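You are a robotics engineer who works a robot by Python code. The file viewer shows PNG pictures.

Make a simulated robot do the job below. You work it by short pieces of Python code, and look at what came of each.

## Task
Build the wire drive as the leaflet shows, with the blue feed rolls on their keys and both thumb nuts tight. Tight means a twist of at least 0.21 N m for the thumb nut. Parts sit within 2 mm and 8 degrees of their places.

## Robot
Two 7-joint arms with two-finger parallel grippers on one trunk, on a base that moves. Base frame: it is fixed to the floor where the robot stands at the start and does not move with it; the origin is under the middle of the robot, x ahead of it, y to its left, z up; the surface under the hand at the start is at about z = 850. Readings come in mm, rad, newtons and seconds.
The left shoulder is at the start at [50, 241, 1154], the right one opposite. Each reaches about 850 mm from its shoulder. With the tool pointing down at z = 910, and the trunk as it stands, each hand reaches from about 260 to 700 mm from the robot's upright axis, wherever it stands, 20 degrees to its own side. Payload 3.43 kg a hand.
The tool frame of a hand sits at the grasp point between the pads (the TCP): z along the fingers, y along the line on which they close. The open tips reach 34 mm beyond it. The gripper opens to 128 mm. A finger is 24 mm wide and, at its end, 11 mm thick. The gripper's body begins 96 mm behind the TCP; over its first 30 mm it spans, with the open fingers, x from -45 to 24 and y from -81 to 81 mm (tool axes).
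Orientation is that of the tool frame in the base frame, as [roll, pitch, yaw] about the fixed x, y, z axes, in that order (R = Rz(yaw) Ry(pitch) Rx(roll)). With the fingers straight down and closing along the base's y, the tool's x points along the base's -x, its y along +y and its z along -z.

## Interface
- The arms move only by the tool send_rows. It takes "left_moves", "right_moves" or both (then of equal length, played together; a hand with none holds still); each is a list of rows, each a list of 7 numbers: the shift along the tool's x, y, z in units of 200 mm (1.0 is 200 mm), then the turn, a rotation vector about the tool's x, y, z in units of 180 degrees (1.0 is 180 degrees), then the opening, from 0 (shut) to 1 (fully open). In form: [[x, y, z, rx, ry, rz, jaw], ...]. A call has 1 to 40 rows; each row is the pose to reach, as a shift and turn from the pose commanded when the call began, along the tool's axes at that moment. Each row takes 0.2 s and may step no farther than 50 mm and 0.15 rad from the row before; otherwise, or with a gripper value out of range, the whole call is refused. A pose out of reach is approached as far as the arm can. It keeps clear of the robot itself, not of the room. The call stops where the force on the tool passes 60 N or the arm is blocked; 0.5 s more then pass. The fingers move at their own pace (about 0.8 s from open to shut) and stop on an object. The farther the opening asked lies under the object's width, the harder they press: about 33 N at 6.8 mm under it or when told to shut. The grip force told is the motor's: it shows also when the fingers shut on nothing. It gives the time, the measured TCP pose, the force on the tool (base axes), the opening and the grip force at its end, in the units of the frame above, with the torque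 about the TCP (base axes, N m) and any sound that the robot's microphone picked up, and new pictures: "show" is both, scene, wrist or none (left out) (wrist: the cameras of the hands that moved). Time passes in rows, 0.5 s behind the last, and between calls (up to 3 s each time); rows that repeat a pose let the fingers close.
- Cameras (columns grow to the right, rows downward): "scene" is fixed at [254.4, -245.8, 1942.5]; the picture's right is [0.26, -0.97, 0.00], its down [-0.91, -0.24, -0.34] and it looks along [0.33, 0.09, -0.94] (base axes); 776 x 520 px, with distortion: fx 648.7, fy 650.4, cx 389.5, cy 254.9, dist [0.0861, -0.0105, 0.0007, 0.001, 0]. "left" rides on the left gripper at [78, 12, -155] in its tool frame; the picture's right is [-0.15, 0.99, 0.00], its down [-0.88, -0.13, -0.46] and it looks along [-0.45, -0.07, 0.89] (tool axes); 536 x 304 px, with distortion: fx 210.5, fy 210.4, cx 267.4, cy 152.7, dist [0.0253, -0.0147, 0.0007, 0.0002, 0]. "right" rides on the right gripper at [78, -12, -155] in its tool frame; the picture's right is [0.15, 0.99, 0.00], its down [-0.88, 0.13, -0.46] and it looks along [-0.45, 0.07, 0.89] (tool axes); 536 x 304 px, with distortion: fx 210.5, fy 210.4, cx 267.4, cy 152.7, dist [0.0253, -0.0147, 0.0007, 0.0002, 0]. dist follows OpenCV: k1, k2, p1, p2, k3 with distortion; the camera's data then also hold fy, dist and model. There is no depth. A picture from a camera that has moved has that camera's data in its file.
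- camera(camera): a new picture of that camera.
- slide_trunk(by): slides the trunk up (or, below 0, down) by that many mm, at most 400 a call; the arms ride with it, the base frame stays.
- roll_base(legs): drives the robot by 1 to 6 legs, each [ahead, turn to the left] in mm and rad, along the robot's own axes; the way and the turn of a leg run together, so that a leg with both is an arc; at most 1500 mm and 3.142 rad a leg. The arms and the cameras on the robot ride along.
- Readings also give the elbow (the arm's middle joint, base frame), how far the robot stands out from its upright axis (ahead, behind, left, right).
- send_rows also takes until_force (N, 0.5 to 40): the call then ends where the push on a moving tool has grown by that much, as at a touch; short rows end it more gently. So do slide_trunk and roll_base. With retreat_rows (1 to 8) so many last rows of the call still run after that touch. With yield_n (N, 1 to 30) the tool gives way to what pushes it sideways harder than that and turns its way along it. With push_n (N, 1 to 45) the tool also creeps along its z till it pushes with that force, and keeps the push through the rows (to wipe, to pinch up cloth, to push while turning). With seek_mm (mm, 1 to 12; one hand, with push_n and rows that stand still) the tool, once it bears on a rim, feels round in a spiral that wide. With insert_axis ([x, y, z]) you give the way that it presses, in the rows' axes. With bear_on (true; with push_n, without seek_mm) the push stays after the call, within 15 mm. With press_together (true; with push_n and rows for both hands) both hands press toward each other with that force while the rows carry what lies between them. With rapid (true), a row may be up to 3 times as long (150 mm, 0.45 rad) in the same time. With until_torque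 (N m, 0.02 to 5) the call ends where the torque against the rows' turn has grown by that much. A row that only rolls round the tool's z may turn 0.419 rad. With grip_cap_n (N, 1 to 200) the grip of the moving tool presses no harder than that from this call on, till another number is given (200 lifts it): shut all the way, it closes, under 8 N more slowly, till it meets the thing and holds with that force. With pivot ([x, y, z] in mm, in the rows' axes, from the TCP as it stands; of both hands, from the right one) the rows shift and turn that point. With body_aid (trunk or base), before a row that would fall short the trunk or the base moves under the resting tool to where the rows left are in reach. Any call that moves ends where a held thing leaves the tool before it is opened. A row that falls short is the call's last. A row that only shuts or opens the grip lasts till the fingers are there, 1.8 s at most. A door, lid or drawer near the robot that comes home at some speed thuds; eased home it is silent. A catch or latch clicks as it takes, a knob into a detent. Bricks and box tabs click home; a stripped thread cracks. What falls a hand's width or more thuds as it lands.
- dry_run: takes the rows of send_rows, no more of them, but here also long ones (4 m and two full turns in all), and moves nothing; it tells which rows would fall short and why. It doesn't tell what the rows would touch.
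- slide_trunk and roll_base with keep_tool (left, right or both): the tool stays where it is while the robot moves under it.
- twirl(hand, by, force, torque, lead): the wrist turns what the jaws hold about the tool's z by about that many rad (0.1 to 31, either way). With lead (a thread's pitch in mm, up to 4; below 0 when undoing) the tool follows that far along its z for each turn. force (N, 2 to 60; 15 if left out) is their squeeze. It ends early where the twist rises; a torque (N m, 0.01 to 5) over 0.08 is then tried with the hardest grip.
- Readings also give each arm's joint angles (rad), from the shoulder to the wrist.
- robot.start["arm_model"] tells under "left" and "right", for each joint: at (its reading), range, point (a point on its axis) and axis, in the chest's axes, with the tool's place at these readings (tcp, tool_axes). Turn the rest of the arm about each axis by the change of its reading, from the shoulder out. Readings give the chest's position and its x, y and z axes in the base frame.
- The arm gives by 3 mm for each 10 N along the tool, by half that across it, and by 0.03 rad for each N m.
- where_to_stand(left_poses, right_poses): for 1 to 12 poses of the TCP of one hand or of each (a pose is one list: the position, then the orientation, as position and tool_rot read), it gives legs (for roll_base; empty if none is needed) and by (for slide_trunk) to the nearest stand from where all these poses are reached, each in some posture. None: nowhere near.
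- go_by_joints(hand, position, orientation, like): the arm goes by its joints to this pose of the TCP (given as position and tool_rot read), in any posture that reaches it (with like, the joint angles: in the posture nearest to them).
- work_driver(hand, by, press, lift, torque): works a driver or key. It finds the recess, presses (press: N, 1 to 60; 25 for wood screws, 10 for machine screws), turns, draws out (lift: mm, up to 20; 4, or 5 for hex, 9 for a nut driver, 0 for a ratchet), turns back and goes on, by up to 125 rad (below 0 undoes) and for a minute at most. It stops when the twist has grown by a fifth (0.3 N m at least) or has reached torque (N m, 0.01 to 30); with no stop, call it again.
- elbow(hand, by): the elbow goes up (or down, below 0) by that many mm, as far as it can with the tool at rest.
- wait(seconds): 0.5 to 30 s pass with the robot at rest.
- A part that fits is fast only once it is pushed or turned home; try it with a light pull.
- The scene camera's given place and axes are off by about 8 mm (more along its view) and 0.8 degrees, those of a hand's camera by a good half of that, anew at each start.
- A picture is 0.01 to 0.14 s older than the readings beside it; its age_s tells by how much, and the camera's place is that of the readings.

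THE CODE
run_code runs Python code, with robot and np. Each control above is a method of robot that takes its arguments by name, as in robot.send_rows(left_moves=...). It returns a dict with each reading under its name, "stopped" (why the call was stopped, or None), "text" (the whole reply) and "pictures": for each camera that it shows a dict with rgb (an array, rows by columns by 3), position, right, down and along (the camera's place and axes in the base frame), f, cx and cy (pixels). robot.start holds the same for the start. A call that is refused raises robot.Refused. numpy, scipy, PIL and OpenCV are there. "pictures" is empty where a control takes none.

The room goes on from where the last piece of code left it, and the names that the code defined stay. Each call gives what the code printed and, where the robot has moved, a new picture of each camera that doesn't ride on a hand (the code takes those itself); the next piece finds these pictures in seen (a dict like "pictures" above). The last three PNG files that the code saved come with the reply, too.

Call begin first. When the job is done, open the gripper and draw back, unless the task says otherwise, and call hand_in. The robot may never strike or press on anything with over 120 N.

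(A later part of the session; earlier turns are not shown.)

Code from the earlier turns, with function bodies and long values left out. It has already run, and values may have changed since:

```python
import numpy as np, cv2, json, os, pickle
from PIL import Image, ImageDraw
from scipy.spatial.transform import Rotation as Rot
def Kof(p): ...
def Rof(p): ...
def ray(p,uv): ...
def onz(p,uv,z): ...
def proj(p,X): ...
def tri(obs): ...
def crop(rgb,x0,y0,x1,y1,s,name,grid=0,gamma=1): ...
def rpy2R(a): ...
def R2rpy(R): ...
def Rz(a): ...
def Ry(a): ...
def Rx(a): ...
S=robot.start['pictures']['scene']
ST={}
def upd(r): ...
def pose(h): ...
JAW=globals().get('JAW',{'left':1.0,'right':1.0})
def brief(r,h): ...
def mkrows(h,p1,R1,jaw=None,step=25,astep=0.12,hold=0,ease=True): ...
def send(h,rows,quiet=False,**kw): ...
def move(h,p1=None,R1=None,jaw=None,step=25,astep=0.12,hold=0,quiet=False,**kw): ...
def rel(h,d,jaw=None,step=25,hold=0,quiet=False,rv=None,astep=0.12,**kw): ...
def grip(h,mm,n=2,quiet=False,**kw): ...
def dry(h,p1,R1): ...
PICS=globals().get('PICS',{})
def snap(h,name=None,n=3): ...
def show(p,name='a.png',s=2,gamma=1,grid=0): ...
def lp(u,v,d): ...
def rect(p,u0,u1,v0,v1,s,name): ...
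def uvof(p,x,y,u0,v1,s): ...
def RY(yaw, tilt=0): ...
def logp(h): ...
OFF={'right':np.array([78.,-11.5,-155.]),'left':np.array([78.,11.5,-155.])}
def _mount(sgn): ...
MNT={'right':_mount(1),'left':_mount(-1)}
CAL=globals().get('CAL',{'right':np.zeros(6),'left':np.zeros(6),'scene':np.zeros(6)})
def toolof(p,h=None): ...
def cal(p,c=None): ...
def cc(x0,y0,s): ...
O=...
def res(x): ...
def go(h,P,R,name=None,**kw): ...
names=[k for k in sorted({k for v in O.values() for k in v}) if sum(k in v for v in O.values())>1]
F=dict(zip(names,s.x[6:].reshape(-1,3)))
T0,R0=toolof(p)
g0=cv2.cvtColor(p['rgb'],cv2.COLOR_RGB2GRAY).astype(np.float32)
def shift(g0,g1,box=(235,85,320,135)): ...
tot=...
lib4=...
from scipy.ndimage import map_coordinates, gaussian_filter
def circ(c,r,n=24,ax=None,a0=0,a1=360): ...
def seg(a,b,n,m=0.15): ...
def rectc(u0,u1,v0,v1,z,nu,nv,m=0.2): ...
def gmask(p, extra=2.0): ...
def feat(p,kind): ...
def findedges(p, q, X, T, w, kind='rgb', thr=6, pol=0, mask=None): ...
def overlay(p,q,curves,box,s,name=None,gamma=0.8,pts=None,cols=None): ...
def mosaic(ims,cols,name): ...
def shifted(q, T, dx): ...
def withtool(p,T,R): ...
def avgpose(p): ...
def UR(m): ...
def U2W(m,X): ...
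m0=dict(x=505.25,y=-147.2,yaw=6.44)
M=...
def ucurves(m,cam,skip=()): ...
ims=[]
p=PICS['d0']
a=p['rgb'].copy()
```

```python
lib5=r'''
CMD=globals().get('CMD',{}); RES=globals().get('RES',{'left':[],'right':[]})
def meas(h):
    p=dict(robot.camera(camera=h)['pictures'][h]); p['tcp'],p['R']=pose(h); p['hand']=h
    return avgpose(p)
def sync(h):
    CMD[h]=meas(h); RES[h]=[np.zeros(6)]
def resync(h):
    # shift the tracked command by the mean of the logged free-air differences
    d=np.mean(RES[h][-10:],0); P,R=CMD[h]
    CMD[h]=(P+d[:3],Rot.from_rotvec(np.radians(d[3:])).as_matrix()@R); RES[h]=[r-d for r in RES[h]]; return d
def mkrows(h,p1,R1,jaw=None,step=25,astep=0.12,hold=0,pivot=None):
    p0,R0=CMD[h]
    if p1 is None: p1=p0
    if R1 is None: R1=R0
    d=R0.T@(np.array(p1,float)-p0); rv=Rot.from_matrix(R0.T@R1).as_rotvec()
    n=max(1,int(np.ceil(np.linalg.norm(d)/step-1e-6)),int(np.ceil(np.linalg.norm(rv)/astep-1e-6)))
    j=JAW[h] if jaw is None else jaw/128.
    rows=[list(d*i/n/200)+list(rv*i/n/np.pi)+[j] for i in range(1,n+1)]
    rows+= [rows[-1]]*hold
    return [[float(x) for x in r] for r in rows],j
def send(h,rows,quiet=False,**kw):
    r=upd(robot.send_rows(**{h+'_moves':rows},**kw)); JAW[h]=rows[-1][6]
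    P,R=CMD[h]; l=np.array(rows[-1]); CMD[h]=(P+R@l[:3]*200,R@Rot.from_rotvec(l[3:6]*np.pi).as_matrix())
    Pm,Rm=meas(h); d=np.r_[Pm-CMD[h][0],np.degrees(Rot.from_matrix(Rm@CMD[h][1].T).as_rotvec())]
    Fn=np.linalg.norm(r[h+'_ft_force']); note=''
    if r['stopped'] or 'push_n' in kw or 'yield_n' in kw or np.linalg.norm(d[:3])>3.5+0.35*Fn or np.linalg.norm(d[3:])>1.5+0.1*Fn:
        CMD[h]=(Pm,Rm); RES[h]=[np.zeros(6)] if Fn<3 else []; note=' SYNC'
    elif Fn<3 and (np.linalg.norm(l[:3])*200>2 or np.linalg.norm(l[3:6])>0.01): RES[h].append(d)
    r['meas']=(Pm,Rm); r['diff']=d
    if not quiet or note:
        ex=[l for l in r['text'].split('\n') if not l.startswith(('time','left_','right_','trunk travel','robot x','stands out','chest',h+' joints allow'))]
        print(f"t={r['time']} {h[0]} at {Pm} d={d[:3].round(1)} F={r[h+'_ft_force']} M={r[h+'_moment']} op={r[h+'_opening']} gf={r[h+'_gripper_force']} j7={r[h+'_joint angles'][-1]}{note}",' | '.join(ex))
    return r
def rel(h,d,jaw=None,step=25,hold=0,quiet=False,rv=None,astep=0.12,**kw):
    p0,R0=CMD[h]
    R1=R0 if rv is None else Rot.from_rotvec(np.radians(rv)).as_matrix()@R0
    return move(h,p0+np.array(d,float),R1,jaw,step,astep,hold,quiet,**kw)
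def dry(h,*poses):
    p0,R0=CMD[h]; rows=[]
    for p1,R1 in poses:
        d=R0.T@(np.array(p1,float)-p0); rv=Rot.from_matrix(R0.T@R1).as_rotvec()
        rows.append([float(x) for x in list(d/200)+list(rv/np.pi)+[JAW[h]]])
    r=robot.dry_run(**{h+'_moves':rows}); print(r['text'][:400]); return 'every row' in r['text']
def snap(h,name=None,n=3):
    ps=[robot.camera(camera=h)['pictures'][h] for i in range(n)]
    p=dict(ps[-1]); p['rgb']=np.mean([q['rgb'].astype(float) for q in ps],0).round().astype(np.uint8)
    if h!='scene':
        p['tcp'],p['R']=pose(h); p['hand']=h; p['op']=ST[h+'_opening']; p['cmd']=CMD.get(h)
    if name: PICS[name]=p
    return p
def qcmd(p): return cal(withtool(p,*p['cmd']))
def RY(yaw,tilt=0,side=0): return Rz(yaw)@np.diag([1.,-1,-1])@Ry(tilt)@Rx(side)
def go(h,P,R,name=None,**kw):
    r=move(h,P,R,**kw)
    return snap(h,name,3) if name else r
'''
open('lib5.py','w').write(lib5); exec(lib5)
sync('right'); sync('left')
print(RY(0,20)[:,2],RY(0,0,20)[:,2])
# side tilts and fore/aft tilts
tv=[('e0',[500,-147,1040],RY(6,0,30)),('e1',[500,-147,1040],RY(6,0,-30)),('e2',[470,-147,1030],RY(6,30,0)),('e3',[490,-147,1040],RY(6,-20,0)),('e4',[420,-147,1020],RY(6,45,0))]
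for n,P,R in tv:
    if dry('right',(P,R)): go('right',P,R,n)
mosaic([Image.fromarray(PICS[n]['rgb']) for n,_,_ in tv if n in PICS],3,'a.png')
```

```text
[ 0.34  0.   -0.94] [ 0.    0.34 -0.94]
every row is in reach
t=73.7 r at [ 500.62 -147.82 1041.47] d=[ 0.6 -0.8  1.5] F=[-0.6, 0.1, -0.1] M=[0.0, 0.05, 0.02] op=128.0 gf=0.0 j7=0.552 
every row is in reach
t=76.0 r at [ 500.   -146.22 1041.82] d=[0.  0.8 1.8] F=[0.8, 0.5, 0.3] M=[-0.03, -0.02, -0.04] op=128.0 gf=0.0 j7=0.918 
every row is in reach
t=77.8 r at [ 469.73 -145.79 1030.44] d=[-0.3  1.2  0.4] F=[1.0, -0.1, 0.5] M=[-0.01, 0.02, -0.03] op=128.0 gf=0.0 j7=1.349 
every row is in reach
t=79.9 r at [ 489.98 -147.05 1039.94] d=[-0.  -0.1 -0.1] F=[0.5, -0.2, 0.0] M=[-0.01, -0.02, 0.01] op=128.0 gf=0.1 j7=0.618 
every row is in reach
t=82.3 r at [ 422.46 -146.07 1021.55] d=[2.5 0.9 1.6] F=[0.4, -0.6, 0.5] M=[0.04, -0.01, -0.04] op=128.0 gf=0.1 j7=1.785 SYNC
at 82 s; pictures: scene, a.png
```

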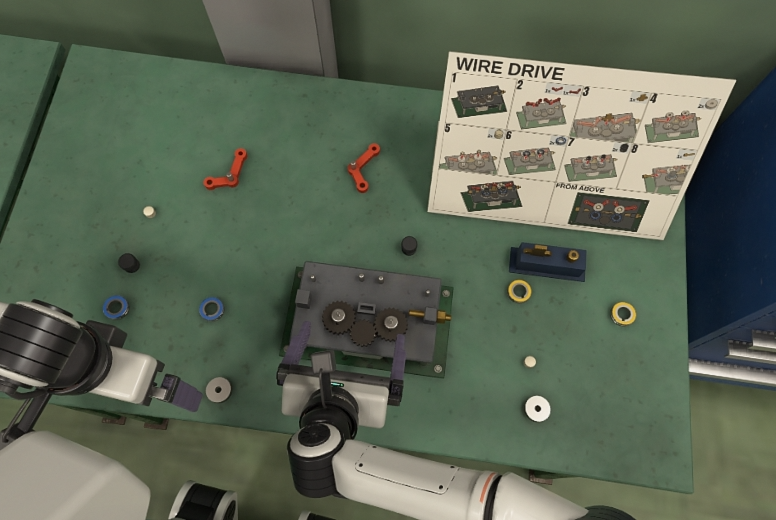

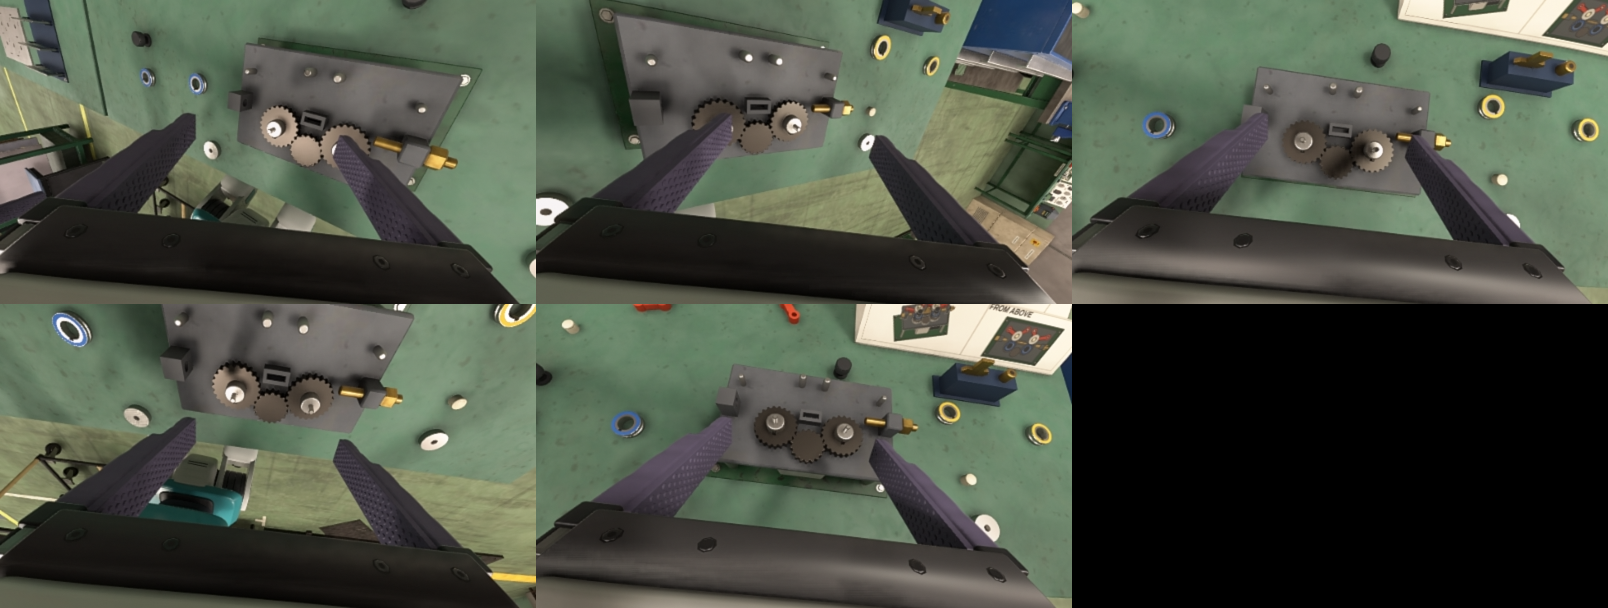

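```python
print(ST['text']); print(np.degrees(Rot.from_matrix(CMD['right'][1]@RY(6,45,0).T).as_rotvec()))
from scipy.sparse import lil_matrix
def runBA(views,M,free,h='right',ws=(3,2,1.5,1.5),DX=None,fitcal=True):
    M=dict(M); c=CAL[h].copy(); DX={v:np.zeros(6) for v in views} if DX is None else DX
    B={v:avgpose(PICS[v]) for v in views}; P0={v:withtool(PICS[v],*B[v]) for v in views}
    cam=lambda v,c,dx: shifted(cal(P0[v],c),B[v][0],dx)
    for w in ws:
        E={};cp={}
        for v in views:
            q=cam(v,c,DX[v]); cp[v]=q['position']; L=[findedges(PICS[v],q,X,T,w,kind,8 if kind!='rgb' else 5,pol) for n,X,T,kind,pol in ucurves(M,cp[v])]
            E[v]=[np.concatenate([l[i] for l in L]) for i in range(3)]
        nf=len(free)
        def vres(v,m,c,dx):
            X=np.concatenate([k[1] for k in ucurves(m,cp[v])]); n,t,ok=E[v]
            e=((proj(cam(v,c,dx),X[ok])-t[ok])*n[ok]).sum(1)/0.25
            e=np.sign(e)*np.sqrt(np.log1p(e*e))*0.7
            return np.r_[e,dx[:3]/0.6,dx[3:]/0.05]
        def f(x):
            m=dict(M,**dict(zip(free,x[6:6+nf])))
            return np.concatenate([vres(v,m,x[:6],x[6+nf+6*i:12+nf+6*i]) for i,v in enumerate(views)]+[x[:3]/4,x[3:6]/0.5])
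        x0=np.r_[c,[M[k] for k in free],np.concatenate([DX[v] for v in views])]
        ns=[E[v][2].sum()+6 for v in views]; Sp=lil_matrix((sum(ns)+6,len(x0))); Sp[:,:6+nf]=1; o=0
        for i,k in enumerate(ns): Sp[o:o+k,6+nf+6*i:12+nf+6*i]=1; o+=k
        from scipy.optimize._numdiff import approx_derivative,group_columns
        g=group_columns(Sp); x=x0.copy()
        for it in range(4):
            r=f(x); J=approx_derivative(f,x,method='2-point',abs_step=1e-3,sparsity=(Sp,g)).toarray()
            Hs=J.T@J+np.eye(len(x))*1e-3; st=-np.linalg.solve(Hs,J.T@r)
            for a in (1,.5,.25,0):
                if (f(x+a*st)**2).sum()<=(r**2).sum(): break
            x=x+a*st
        c=x[:6]; M.update(zip(free,x[6:6+nf]))
        for i,v in enumerate(views): DX[v]=x[6+nf+6*i:12+nf+6*i]
        sd=np.sqrt(np.diag(np.linalg.inv(Hs)))
        print(w,c,sd[:6],np.sqrt((r**2).mean()))
    return M,c,DX,{v:cam(v,c,DX[v]) for v in views}
V=[f'b{i}' for i in range(9)]+[f'c{i}' for i in range(6)]+['d0','e0','e1','e2','e3']
free=['x','y','yaw','us','vs','rs','zs','a','b','a2','b2','zt','bu0','bu1','bv','zb','pu','pv0','pv1','zp','zq']
CAL['right']=np.array([0.,3.5,-2,0.47,0.1,-0.37]); M.update(zs=959,zt=948.5,zb=965,zp=939.5,zq=933,pu=111.5)
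import time; t=time.time()
M1,c,DX,Q=runBA(V,M,free); print(time.time()-t)
print({k:round(float(v),2) for k,v in M1.items()})
for v in V: print(v,DX[v])
```

```text
time: 82.3
left_position: [293.6, 84.5, 1137.6]
left_tool_rot: [-3.14, -0.001, -3.14]
left_ft_force: [-0.2, -0.6, 0.0]
left_moment: [0.01, -0.02, -0.01]
left_opening: 128.0
left_gripper_force: 0.0
left_joint angles: [1.979, 0.489, -1.227, 2.016, -0.993, 1.861, -1.463]
left_elbow: [309.0, 371.4, 1276.6]
right_position: [422.1, -145.5, 1021.5]
right_tool_rot: [-3.14, -0.756, 0.104]
right_ft_force: [0.4, -0.6, 0.5]
right_moment: [0.04, -0.01, -0.04]
right_opening: 128.0
right_gripper_force: 0.1
right_joint angles: [2.3, 0.744, -2.143, 2.51, -2.094, 1.182, 1.785]
right_elbow: [235.5, -440.3, 1311.1]
right joints allow a turn about the tool's z of: [1.396, -5.061]
trunk travel left (down, up): [-330.0, 71.0]
robot x, y, heading: [2.6, 1.0, -0.001]
stands out: [461.0, 280.0, 435.0, 509.0]
chest position: [-0.1, 0.6, 1157.9]
chest axes: [[1.0, 0.0, 0.0], [0.0, 1.0, -0.0002], [0.0, 0.0002, 1.0]]
[-0.12  1.67  0.05]
3 [-0.19  3.37 -1.99  0.53  0.18 -0.32] [0.36 0.57 0.97 0.08 0.08 0.12] 1.0996306007071526
2 [-0.24  3.91  2.89  0.48  0.15 -0.15] [0.29 0.48 0.91 0.06 0.06 0.1 ] 0.5873332028790788
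1.5 [-0.42  3.72  4.2   0.47  0.19 -0.06] [0.27 0.44 0.83 0.05 0.06 0.1 ] 0.5116993123477002
1.5 [-0.55  3.41  5.4   0.5   0.22 -0.08] [0.26 0.45 0.85 0.05 0.06 0.1 ] 0.48503600998995927
17.345909118652344
{'x': 505.05, 'y': -146.6, 'yaw': 6.23, 'us': 42.03, 'vs': -20.73, 'rs': 10.06, 'zs': 953.33, 'a': 14.02, 'b': 7.86, 'a2': 10.26, 'b2': 3.31, 'zt': 942.43, 'bu0': -112.01, 'bu1': -92.12, 'bv': 10.91, 'zb': 959.37, 'pu': 115.49, 'pv0': -70.05, 'pv1': 70.04, 'zp': 926.73, 'zq': 966.81, 'gu': 140.0, 'gv0': -80.0, 'gv1': 80.0, 'zg': 861.5}
b0 [ 0.4   0.24  0.22 -0.01 -0.01  0.01]
b1 [ 0.07 -0.24 -0.06 -0.02  0.01 -0.02]
b2 [-0.58  0.87 -0.12 -0.    0.02 -0.06]
b3 [-0.1  -0.63 -0.2  -0.02  0.02 -0.02]
b4 [ 0.55 -1.05 -0.25 -0.01  0.01  0.  ]
b5 [ 0.01  0.57 -0.33  0.   -0.01  0.  ]
b6 [ 1.35 -0.69  0.08  0.   -0.03  0.03]
b7 [-0.43  0.3  -0.4   0.   -0.    0.  ]
b8 [ 0.14  0.2  -0.55 -0.   -0.03 -0.01]
c0 [ 0.37  0.68 -0.48 -0.    0.   -0.01]
c1 [-0.05  0.25  0.65  0.02 -0.01  0.01]
c2 [0.14 0.15 0.03 0.   0.01 0.02]
c3 [ 0.36 -0.35 -0.51 -0.02 -0.01 -0.02]
c4 [ 0.41 -0.62 -0.17  0.   -0.01  0.  ]
c5 [-0.03  0.87  0.02  0.01  0.01  0.01]
d0 [ 0.08  0.5  -0.01  0.01 -0.01  0.04]
e0 [-0.14  0.06 -0.36  0.01  0.02  0.02]
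e1 [ 0.09 -0.11  0.7  -0.   -0.01  0.01]
e2 [-0.88 -0.73  1.04 -0.01  0.   -0.  ]
e3 [-1.06  0.17  0.81 -0.01 -0.01 -0.03]
at 82 s; pictures: none, as the robot has not moved
```

```python
CAL['right']=c.copy(); M1['zq']=M1['zp']-8
M2,c,DX,Q=runBA(V,M1,free,ws=(3,2,1.5,1.5,1.5,1.5),DX=DX)
print({k:round(float(v),2) for k,v in M2.items()})
print(np.std([DX[v] for v in V],0))
ims=[]
for v in ['d0','e3','c2','e0']:
    p=PICS[v];q=Q[v]; u=proj(q,F['slot'])
    ims.append(overlay(p,q,[c_[1] for c_ in ucurves(M2,q['position'])],(u[0]-130,max(0,u[1]-100),u[0]+130,max(0,u[1]-100)+180),3))
mosaic(ims,2,'a.png')
```

```text
3 [-0.5   0.99  9.79  0.5   0.2  -0.09] [0.26 0.38 0.72 0.05 0.06 0.1 ] 0.5058260270002909
2 [-0.59  0.82 10.25  0.52  0.22 -0.1 ] [0.25 0.36 0.71 0.04 0.05 0.09] 0.4953274592851423
1.5 [-0.58  0.85 10.26  0.53  0.22 -0.1 ] [0.25 0.36 0.71 0.04 0.05 0.09] 0.4869681515070978
1.5 [-0.58  0.85 10.26  0.53  0.22 -0.1 ] [0.25 0.36 0.71 0.04 0.05 0.09] 0.48655914288370306
1.5 [-0.58  0.85 10.26  0.53  0.22 -0.1 ] [0.25 0.36 0.71 0.04 0.05 0.09] 0.48655914288370306
1.5 [-0.58  0.85 10.26  0.53  0.22 -0.1 ] [0.25 0.36 0.71 0.04 0.05 0.09] 0.48655914288370306
{'x': 504.96, 'y': -146.61, 'yaw': 6.25, 'us': 42.07, 'vs': -20.75, 'rs': 10.07, 'zs': 947.71, 'a': 14.04, 'b': 7.87, 'a2': 10.27, 'b2': 3.32, 'zt': 936.7, 'bu0': -112.12, 'bu1': -92.2, 'bv': 10.92, 'zb': 953.71, 'pu': 115.67, 'pv0': -70.2, 'pv1': 70.17, 'zp': 920.9, 'zq': 914.93, 'gu': 140.0, 'gv0': -80.0, 'gv1': 80.0, 'zg': 861.5}
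[0.4  0.54 0.29 0.01 0.02 0.02]
at 82 s; pictures: a.png
```

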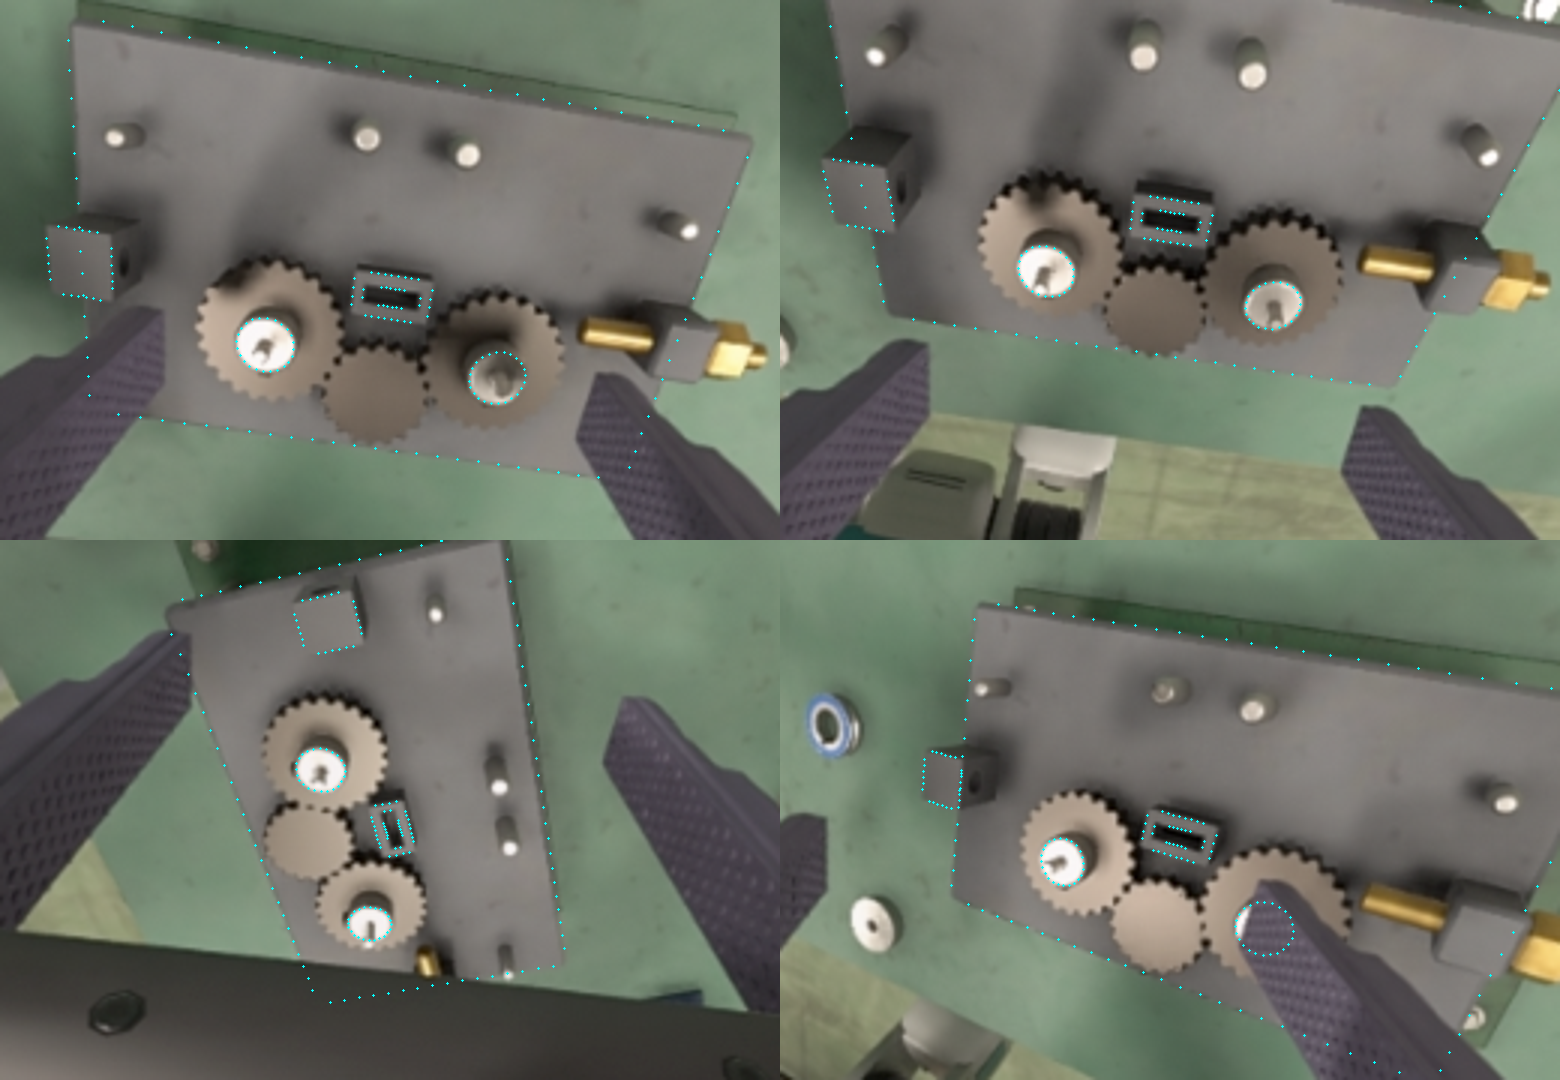

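```python
CAL['right']=c.copy(); M=M2; QQ=dict(Q)
def W2U(X,m=None):
    m=m or M; return (np.array(X)-[m['x'],m['y'],0])@UR(m)
for n in names:
    X,e=tri([(Q[v],O[v][n]) for v in O if n in O[v]]); print(n,W2U(X),e.round(1))
go('right',[470,-147,1060],RY(6,20))
go('right',[560,-330,1060],RY(6))
ims=[]
for op in (128,60,20,0):
    grip('right',op,1,quiet=True); p=snap('right',f'g{op}',3); q=cal(p); T,R=toolof(p); o=p['op']/2
    cv=[]
    for s in (1,-1):
        for k in rectc(-12,12,s*o,s*(o+11),34,8,5,0)+[seg((12,s*o,34),(12,s*o,0),8,0),seg((-12,s*o,34),(-12,s*o,0),8,0)]: cv.append(T+k[0]@R.T)
    print(p['op'])
    ims.append(overlay(p,q,cv,(165,95,365,195) if op>30 else (215,100,315,150),4 if op>30 else 8))
mosaic(ims,2,'a.png')
```

```text
bFL [-111.06   11.    955.11] [0.3 0.2 0.5]
bFR [-90.93  11.46 954.99] [0.2 0.4 0.6]
bNL [-112.74  -11.2   952.44] [0.1 0.3 0.4]
bNR [-92.73 -10.96 952.55] [0.1 0.1 0. ]
cFL [-111.13   67.93  927.33] [0.5 0.4]
cFR [111.18  68.56 928.02] [0.7 0.6]
gFL [-139.81   80.38  851.98] [0.3 0.2 0.1]
gFR [140.26  80.18 853.6 ] [0.2 0.1 0.1]
gNL [-139.84  -79.7   852.81] [0.1 0.1]
pIL [-15.89  50.46 942.68] [0.2 0.4 0.1 0.4 0.2 0.3 0.3]
pIR [ 16.45  50.48 942.7 ] [0.1 0.3 0.3 0.4 0.3 0.4 0.4]
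pOL [-94.47  38.24 941.44] [0.2 0.3 0.5 0.2 0.1]
pOR [ 95.17  38.58 941.04] [0.2 0.2 0.2 0.2]
sL [-42.17 -20.52 947.35] [0.3 0.5 0.5 0.1 0.3 0.5]
sR [ 42.4  -20.66 947.13] [0.4 0.2 0.2 0.4 0.3 0.4 0.4]
slot [  0.05  -0.01 936.21] [0.2 0.2 0.2 0.1 0.3 0.2 0.5]
tL [-42.26 -20.68 959.69] [0.4 0.2 0.3 0.2]
tR [ 42.1  -20.35 960.76] [0.4 0.1 0.3]
t=83.5 r at [ 469.45 -146.99 1058.56] d=[-0.5  0.  -1.4] F=[-0.3, 0.2, 0.0] M=[0.01, 0.0, -0.02] op=128.0 gf=0.0 j7=1.1 
t=85.8 r at [ 559.59 -330.04 1059.33] d=[-0.4 -0.  -0.7] F=[-0.4, -0.9, -0.8] M=[0.0, -0.01, -0.01] op=128.0 gf=0.0 j7=0.26 
128.0
59.8
19.5
0.0
at 89 s; pictures: scene, a.png
```

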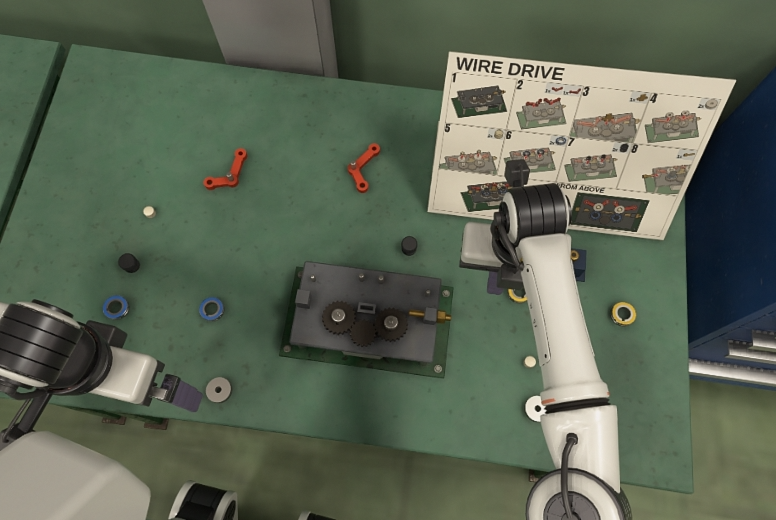

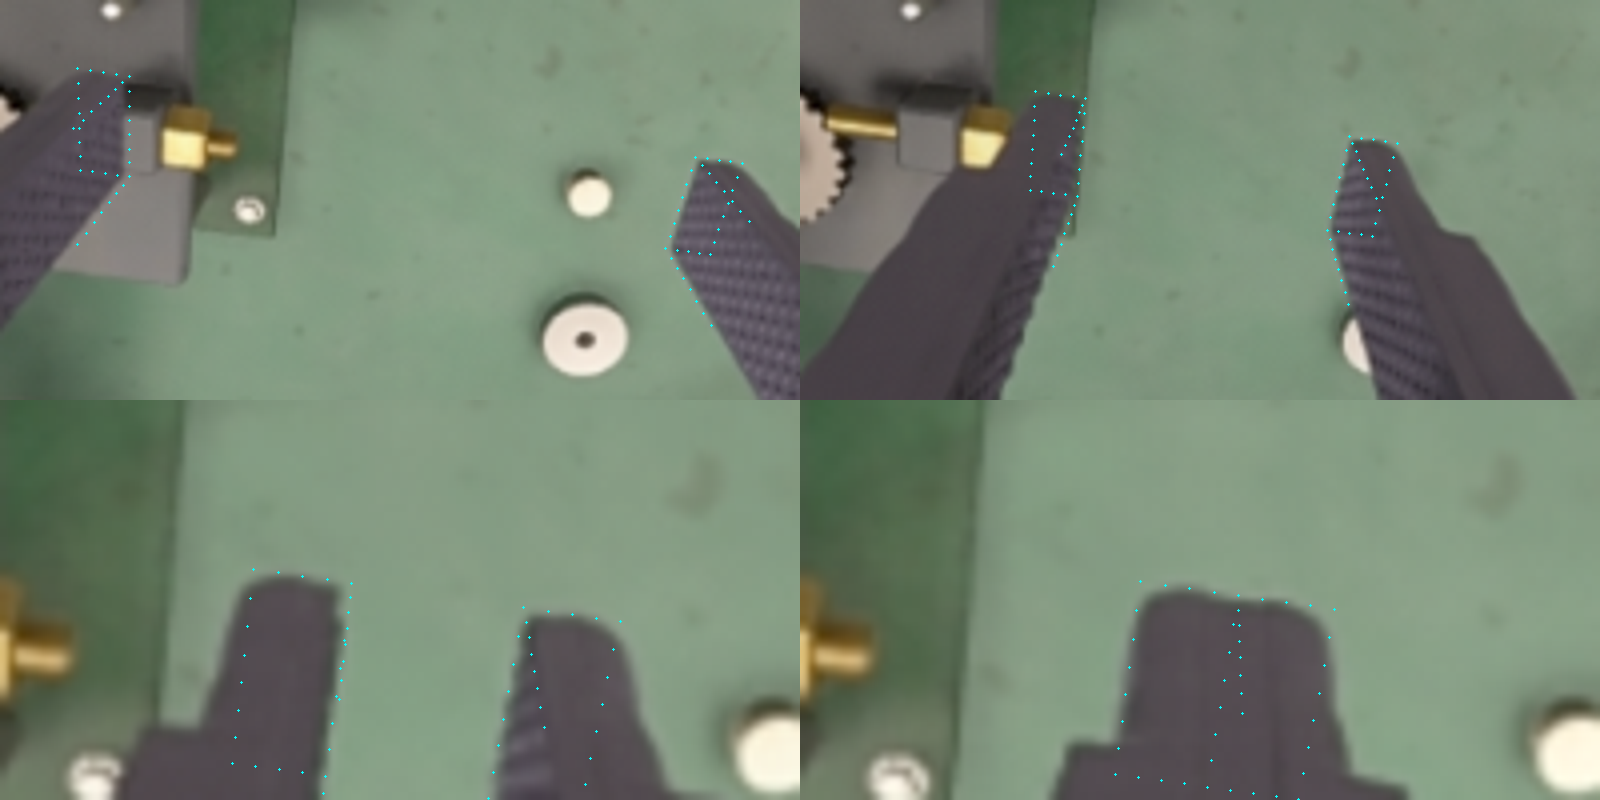

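```python
go('right',[545,-345,960],RY(6),jaw=3)
go('right',[545,-345,897],RY(6),step=15)
print(resync('right'))
r=rel('right',[0,0,-20],step=1.0,until_force=3)
print(r['text'])
r=robot.wait(seconds=0.5); upd(r); print(r['right_ft_force'],meas('right')[0])
rel('right',[0,0,15]); rel('right',[0,0,100])
```

```text
t=90.9 r at [ 542.92 -345.72  958.22] d=[-2.1 -0.7 -1.8] F=[0.1, -0.3, -0.1] M=[0.0, -0.01, 0.01] op=2.0 gf=0.1 j7=0.311 
t=92.3 r at [ 544.84 -346.15  897.02] d=[-0.2 -1.1  0. ] F=[0.4, 0.5, 0.4] M=[0.02, 0.0, -0.02] op=2.0 gf=0.0 j7=0.321 
[-0.64 -0.38 -0.77  0.24 -0.04  0.15]
t=95.9 r at [ 543.69 -344.84  884.14] d=[-0.7  0.5  7.9] F=[-0.6, -0.6, -0.4] M=[-0.01, 0.05, 0.0] op=2.0 gf=0.1 j7=0.321 SYNC stopped in row 16 (right hand): the force on the tool changed by as much as was asked; the commanded pose now lies on the row's line, as far along as the tool got
time: 95.9
left_position: [293.5, 84.4, 1137.5]
left_tool_rot: [3.141, -0.001, -3.14]
left_ft_force: [0.0, 0.4, -0.3]
left_moment: [-0.02, -0.02, -0.01]
left_opening: 128.0
left_gripper_force: 0.1
left_joint angles: [1.977, 0.489, -1.227, 2.016, -0.993, 1.861, -1.463]
left_elbow: [307.6, 371.5, 1275.8]
right_position: [543.6, -343.6, 884.1]
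right_tool_rot: [-3.137, -0.003, 0.109]
right_ft_force: [-0.6, -0.6, -0.4]
right_moment: [-0.01, 0.05, 0.0]
right_opening: 2.0
right_gripper_force: 0.1
right_joint angles: [1.848, 0.784, -2.168, 1.321, -1.267, 1.239, 0.321]
right_elbow: [275.2, -448.3, 1211.3]
right joints allow a turn about the tool's z of: [2.793, -3.316]
trunk travel left (down, up): [-330.0, 71.0]
robot x, y, heading: [2.6, 1.0, -0.001]
stands out: [643.0, 280.0, 434.0, 519.0]
chest position: [-0.5, -0.7, 1158.9]
chest axes: [[1.0, 0.0, 0.0], [0.0, 1.0, 0.0], [0.0, 0.0, 1.0]]
stopped in row 16 (right hand): the force on the tool changed by as much as was asked; the commanded pose now lies on the row's line, as far along as the tool got
[-0.6, -0.2, -0.5] [ 543.73 -344.83  884.09]
t=96.9 r at [ 544.66 -345.08  898.13] d=[ 1.  -0.2 -1. ] F=[0.9, -0.4, 0.2] M=[0.02, -0.03, -0.02] op=2.0 gf=0.0 j7=0.321 
t=98.2 r at [ 544.7  -344.35  998.82] d=[ 1.   0.5 -0.3] F=[-1.0, 1.0, 0.2] M=[0.02, 0.03, -0.01] op=2.0 gf=0.0 j7=0.304
at 98 s; pictures: scene
```

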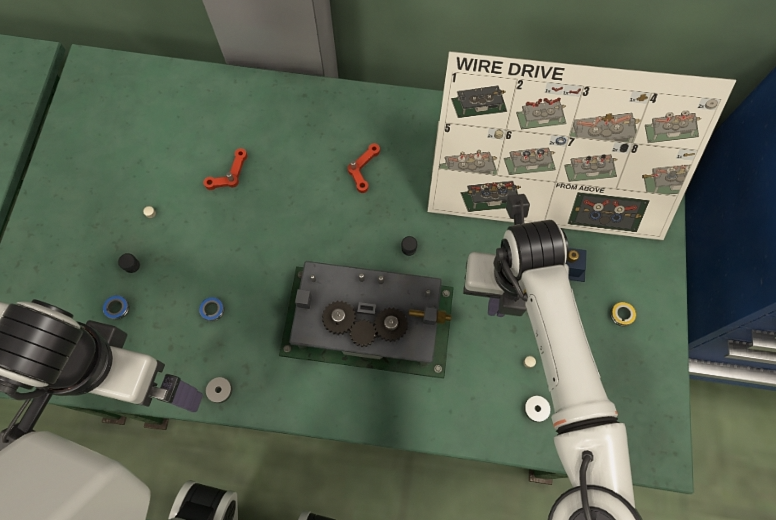

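```python
src=open('lib5.py').read()
src=src.replace("    if r['stopped'] or 'push_n' in kw","""    if r['stopped'] and "lies on the row's line" in r['text'] and np.abs(l[3:6]).max()<1e-6 and np.abs(l[:3]).max()>0 and 'push_n' not in kw and 'yield_n' not in kw:
        u=R@l[:3]/np.linalg.norm(l[:3]); CMD[h]=(P+u*((Pm-P)@u),R); RES[h]=[x-np.r_[u*(np.mean(RES[h],0)[:3]@u),0,0,0] for x in RES[h]]; note=' LINE'
    elif r['stopped'] or 'push_n' in kw""")
open('lib5.py','w').write(src); exec(src)
go('right',[400,-330,1100],RY(-60),jaw=128)
go('right',[260,-330,1050],RY(-90),'r0')
go('right',[300,-150,1050],RY(-90),'r1')
go('right',[400,-150,1100],RY(0,-20),'r2')
mosaic([crop(PICS[n]['rgb'],0,0,536,260,2,None,gamma=0.7) for n in('r0','r1')],1,'a.png'); show(PICS['r2'],'b.png',2,0.7)
```

```text
t=100.5 r at [ 402.4  -328.2  1100.08] d=[2.4 1.8 0.1] F=[-0.6, -0.5, 0.4] M=[0.01, 0.0, 0.0] op=127.5 gf=0.2 j7=1.737 
t=102.2 r at [ 262.4  -328.07 1049.4 ] d=[ 2.4  1.9 -0.6] F=[-0.2, -0.1, -0.6] M=[0.02, -0.01, -0.01] op=127.5 gf=0.1 j7=2.52 
t=104.3 r at [ 301.61 -147.46 1049.47] d=[ 1.6  2.5 -0.5] F=[-0.1, -1.5, -0.4] M=[0.03, 0.02, 0.04] op=127.5 gf=0.1 j7=2.913 
t=107.6 r at [ 403.01 -148.48 1098.8 ] d=[ 3.   1.5 -1.2] F=[0.4, -0.7, 0.4] M=[0.0, -0.02, 0.0] op=127.5 gf=0.1 j7=1.03
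at 108 s; pictures: scene, a.png, b.png
```

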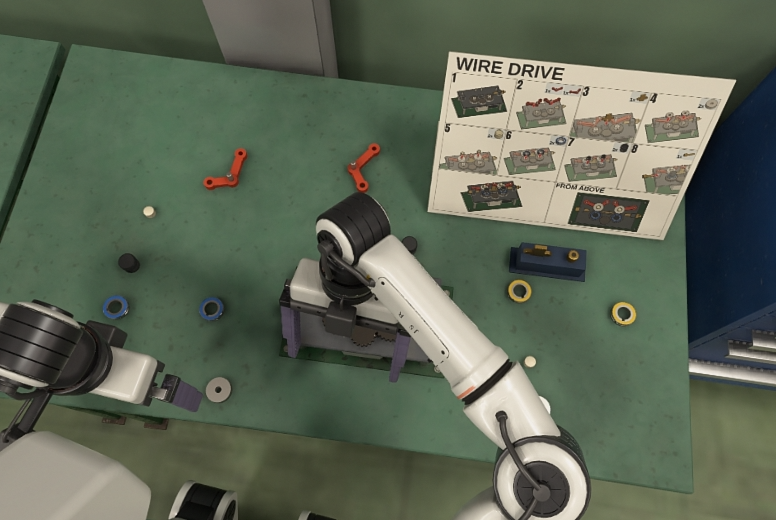

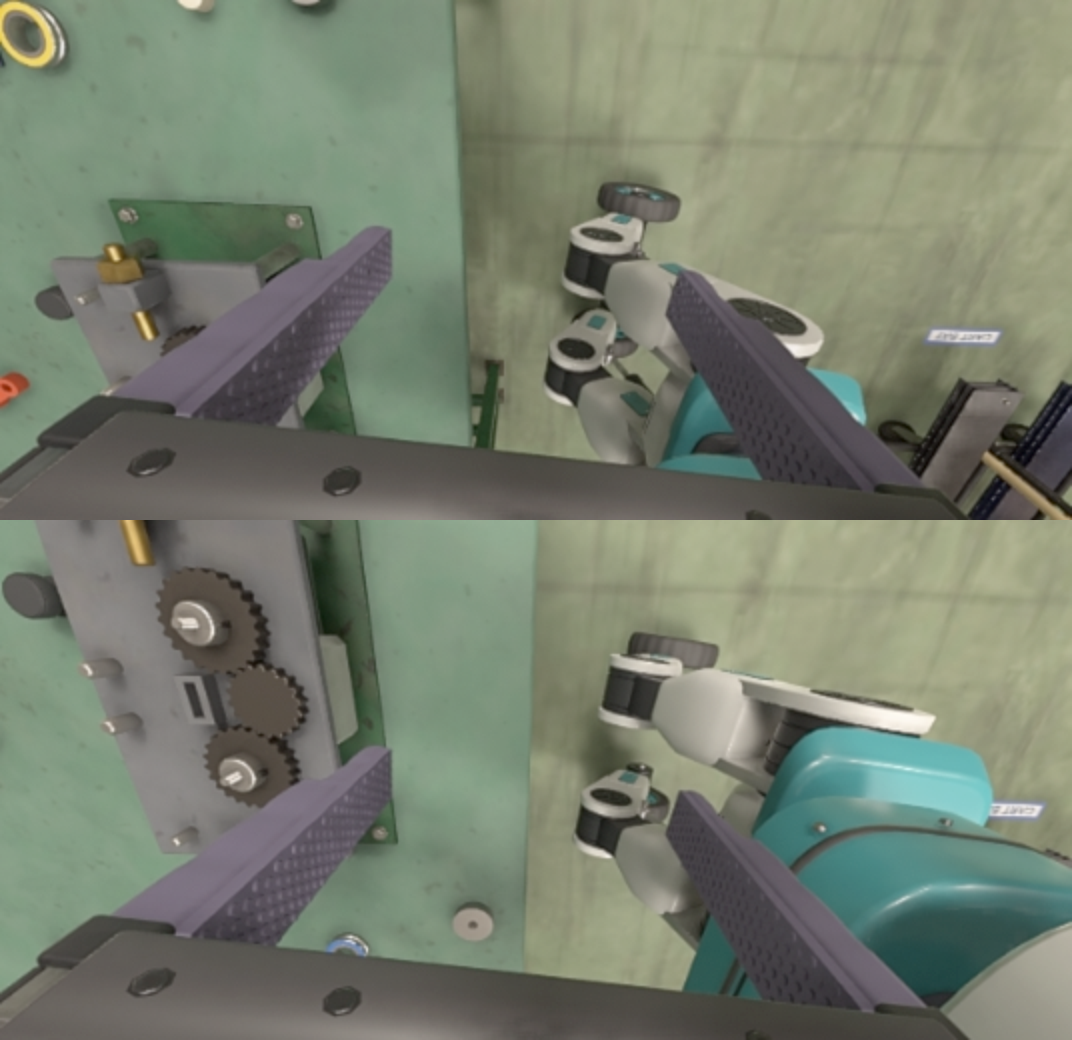

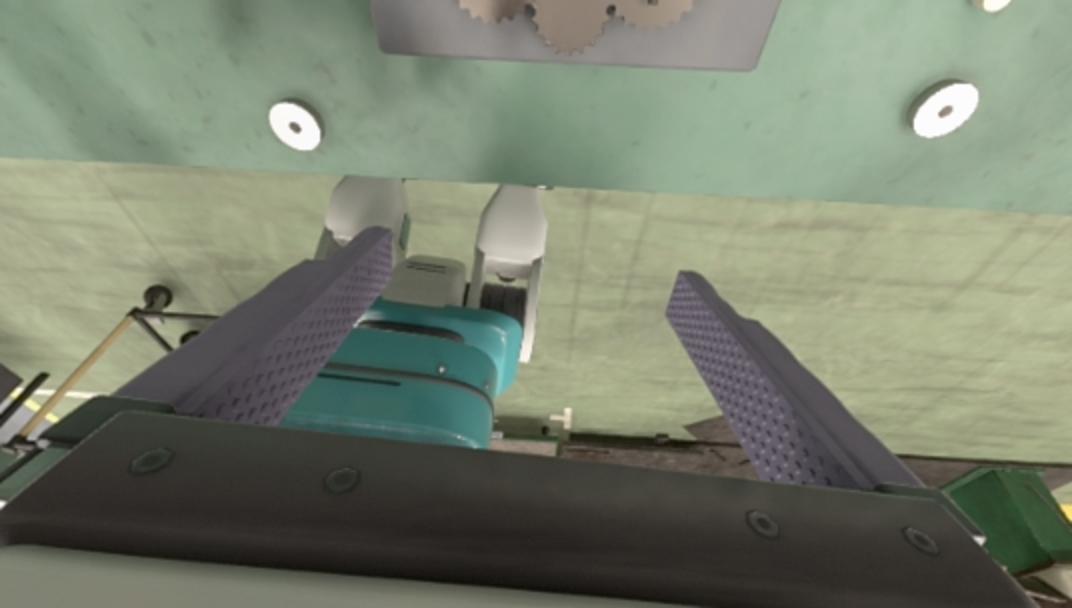

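```python
q0,q1,q2=[cal(PICS[n]) for n in('r0','r1','r2')]
print('screw',tri([(q1,(410,154)),(q2,(220.5,184.5))]))
print('corner',tri([(q0,(348,187)),(q1,(402,109)),(q2,(252,158))]))
print('knee',tri([(q0,(284,134)),(q1,(301,85))]))
print('thigh',tri([(q0,(330,135)),(q1,(369,80)),(q2,(272,123))]))
print('edge',onz(q1,(267,30),850),onz(q1,(262,220),850),onz(q0,(229,30),850))
print('leg',onz(q0,(246,182),0))
for P in ([805,-52,890],[720,165,890],[604,295,890]):
    print(robot.where_to_stand(right_poses=[P+list(R2rpy(RY(20))),[520,-80,970]+list(R2rpy(RY(0))),[530,-210,970]+list(R2rpy(RY(0)))])['text'])
```

```text
screw (array([ 45.42, -79.87, 884.84]), array([10.89,  7.12]))
corner (array([  42.07, -143.46,  790.76]), array([1.9 , 6.31, 2.3 ]))
knee (array([ 175.93, -128.52,  468.9 ]), array([2.01, 2.23]))
thigh (array([  41.16, -190.16,  604.37]), array([3.08, 4.13, 0.69]))
edge [ 315.42 -243.05  850.  ] [274.66 112.03 850.  ] [ 328.93 -414.23  850.  ]
leg [294.67 431.32   0.  ]
legs: [[75.0, 0.0], [0.0, 1.047]]
by: -100.0
legs: [[75.0, 0.0], [0.0, 1.047]]
by: -100.0
legs: [[0.0, 1.107], [167.7, 0.0], [0.0, -0.583]]
by: 0.0
at 108 s; pictures: scene
```

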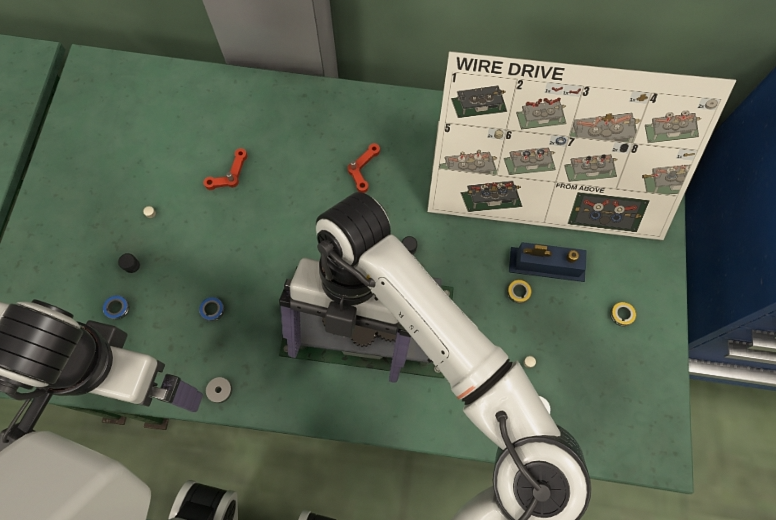

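```python
go('right',[380,-400,1120],RY(0))
def roll(legs,**kw):
    r=upd(robot.roll_base(legs=legs,**kw)); print(r['robot x, y, heading'],r['stopped'],r['chest position'],r['text'].split('\n')[-1])
    sync('left');sync('right'); return r
r=roll([[120,0.0]])
print(ST['left_joint angles'],CMD['left'][0],CMD['right'][0])
```

```text
t=110.1 r at [ 381.72 -398.38 1120.48] d=[1.7 1.6 0.5] F=[0.9, 0.2, -0.7] M=[0.0, 0.02, -0.01] op=127.5 gf=0.0 j7=0.574 
[118.4, -1.9, -0.002] None [117.8, -0.3, 1158.4] chest axes: [[1.0, -0.0018, -0.0006], [0.0018, 1.0, 0.0], [0.0006, 0.0, 1.0]]
[1.977, 0.489, -1.229, 2.018, -0.993, 1.859, -1.463] [ 411.34   84.33 1136.15] [ 500.07 -397.75 1119.29]
at 112 s; pictures: scene
```

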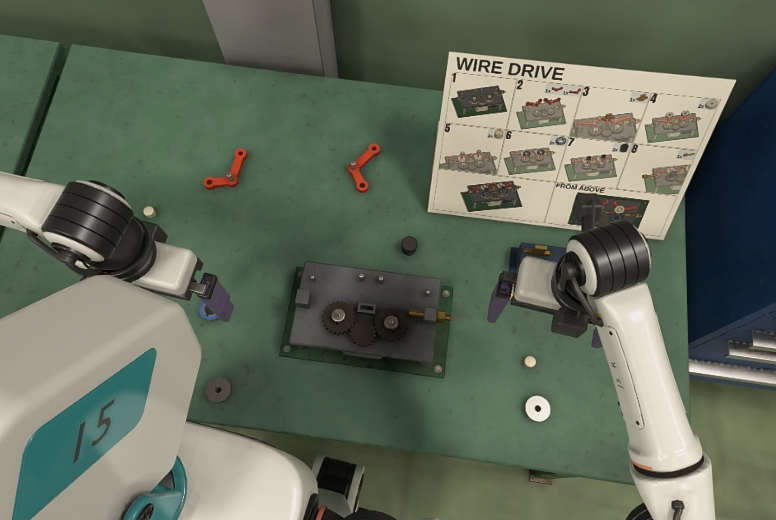

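```python
go('right',[450,-480,1130],RY(0),quiet=True)
go('left',[480,20,1100],RY(-135),quiet=True)
lv_=[('l0',[510,-120,1030],RY(-135)),('l1',[505,-125,1020],RY(-90)),('l2',[490,-120,1030],RY(-45)),('l3',[470,-130,1020],RY(0)),('l4',[480,-120,1140],RY(0)),('l5',[590,-120,1040],RY(0)),('l6',[490,-150,1030],RY(45)),('l7',[505,-150,1020],RY(90)),('l8',[505,-50,1020],RY(90)),('l9',[520,-140,1040],RY(90,-25)),('l10',[500,-147,1040],RY(6,0,-30)),('l11',[500,-130,1040],RY(6,0,20)),('l12',[480,-140,1030],RY(0,28)),('l13',[490,-130,1040],RY(0,-20)),('l14',[500,-100,1030],RY(-84,35))]
VL=[]
for n,P,R in lv_:
    if dry('left',(P,R)): go('left',P,R,n,hold=1); VL.append(n)
mosaic([Image.fromarray(PICS[n]['rgb'][:230,70:470]) for n in VL],4,'a.png')
```

```text
t=112.9 r at [ 457.21 -471.02 1128.99] d=[ 7.2  9.  -1. ] F=[-0.1, 0.8, 0.4] M=[0.0, 0.03, 0.01] op=127.5 gf=0.0 j7=0.342 SYNC right hand out of reach, approached as far as the arm can: row 4 (row 4: joint 1, 6 at its end (1 is at the shoulder); short by 11.0 mm and 0.0 rad)
every row is in reach
t=116.6 l at [ 509.54 -119.22 1029.95] d=[-0.5  0.8 -0. ] F=[0.0, 0.5, 0.0] M=[0.03, -0.01, 0.01] op=128.0 gf=0.1 j7=-0.902 
every row is in reach
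t=118.4 l at [ 505.31 -124.16 1020.75] d=[0.3 0.8 0.7] F=[-0.4, 0.4, 0.0] M=[0.03, 0.02, 0.0] op=128.0 gf=0.0 j7=-0.131 
every row is in reach
t=120.2 l at [ 490.19 -120.4  1030.  ] d=[ 0.2 -0.4 -0. ] F=[-0.5, 0.4, 0.0] M=[0.0, 0.02, 0.02] op=128.0 gf=0.1 j7=0.663 
every row is in reach
t=122.1 l at [ 470.08 -130.23 1020.4 ] d=[ 0.1 -0.2  0.4] F=[0.2, -0.2, -0.3] M=[0.04, 0.03, 0.01] op=128.0 gf=0.0 j7=1.452 
every row is in reach
t=123.6 l at [ 477.9  -119.34 1141.22] d=[-2.1  0.7  1.2] F=[-0.1, 0.3, 1.1] M=[0.02, -0.03, 0.02] op=128.0 gf=0.0 j7=1.337 
every row is in reach
t=125.4 l at [ 588.33 -118.84 1040.  ] d=[-1.7  1.2 -0. ] F=[0.1, -0.4, -0.2] M=[-0.01, -0.02, -0.02] op=128.0 gf=0.1 j7=1.089 
every row is in reach
t=127.2 l at [ 489.64 -149.61 1031.33] d=[-0.4  0.4  1.3] F=[0.0, -0.3, -0.6] M=[-0.01, 0.0, -0.02] op=128.0 gf=0.0 j7=2.199 
every row is in reach
t=129.7 l at [ 504.39 -150.06 1020.75] d=[-0.6 -0.1  0.7] F=[0.3, 0.9, -0.6] M=[0.0, 0.0, -0.02] op=128.0 gf=0.1 j7=2.939 
every row is in reach
t=131.1 l at [ 503.53  -50.34 1020.34] d=[-1.5 -0.3  0.3] F=[0.4, 0.6, -1.2] M=[0.01, -0.01, 0.0] op=128.0 gf=0.1 j7=2.967 
every row is in reach
t=132.5 l at [ 520.08 -139.54 1040.57] d=[0.1 0.5 0.6] F=[-0.2, 0.4, 0.2] M=[-0.01, 0.02, -0.03] op=128.0 gf=0.0 j7=2.946 
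every row is in reach
t=135.5 l at [ 499.31 -146.04 1039.58] d=[-0.7  1.  -0.4] F=[-0.3, -0.4, -0.3] M=[-0.05, 0.05, 0.0] op=128.0 gf=0.0 j7=1.681 
left hand would fall short: row 1 (row 1: the arm would meet the robot's body; short by 5.0 mm and 0.244 rad; no clear posture reaches the last pose from here; it does with the tool turned by [-0.262, -0.035, 0.0] rad about the base axes; with body_aid the robot looks for a place from which the rows are in reach)
every row is in reach
t=137.5 l at [ 479.63 -139.07 1030.09] d=[-0.4  0.9  0.1] F=[-0.6, 0.0, 0.0] M=[0.0, 0.02, 0.02] op=128.0 gf=0.1 j7=1.911 
every row is in reach
t=139.6 l at [ 489.52 -130.29 1040.04] d=[-0.5 -0.3  0. ] F=[0.5, 0.1, -0.2] M=[-0.02, 0.0, -0.02] op=128.0 gf=0.1 j7=1.293 
every row is in reach
t=143.2 l at [ 499.26  -99.45 1030.3 ] d=[-0.7  0.5  0.3] F=[0.5, 0.1, 0.3] M=[-0.02, 0.01, -0.01] op=128.0 gf=0.1 j7=0.12
at 143 s; pictures: scene, a.png
```

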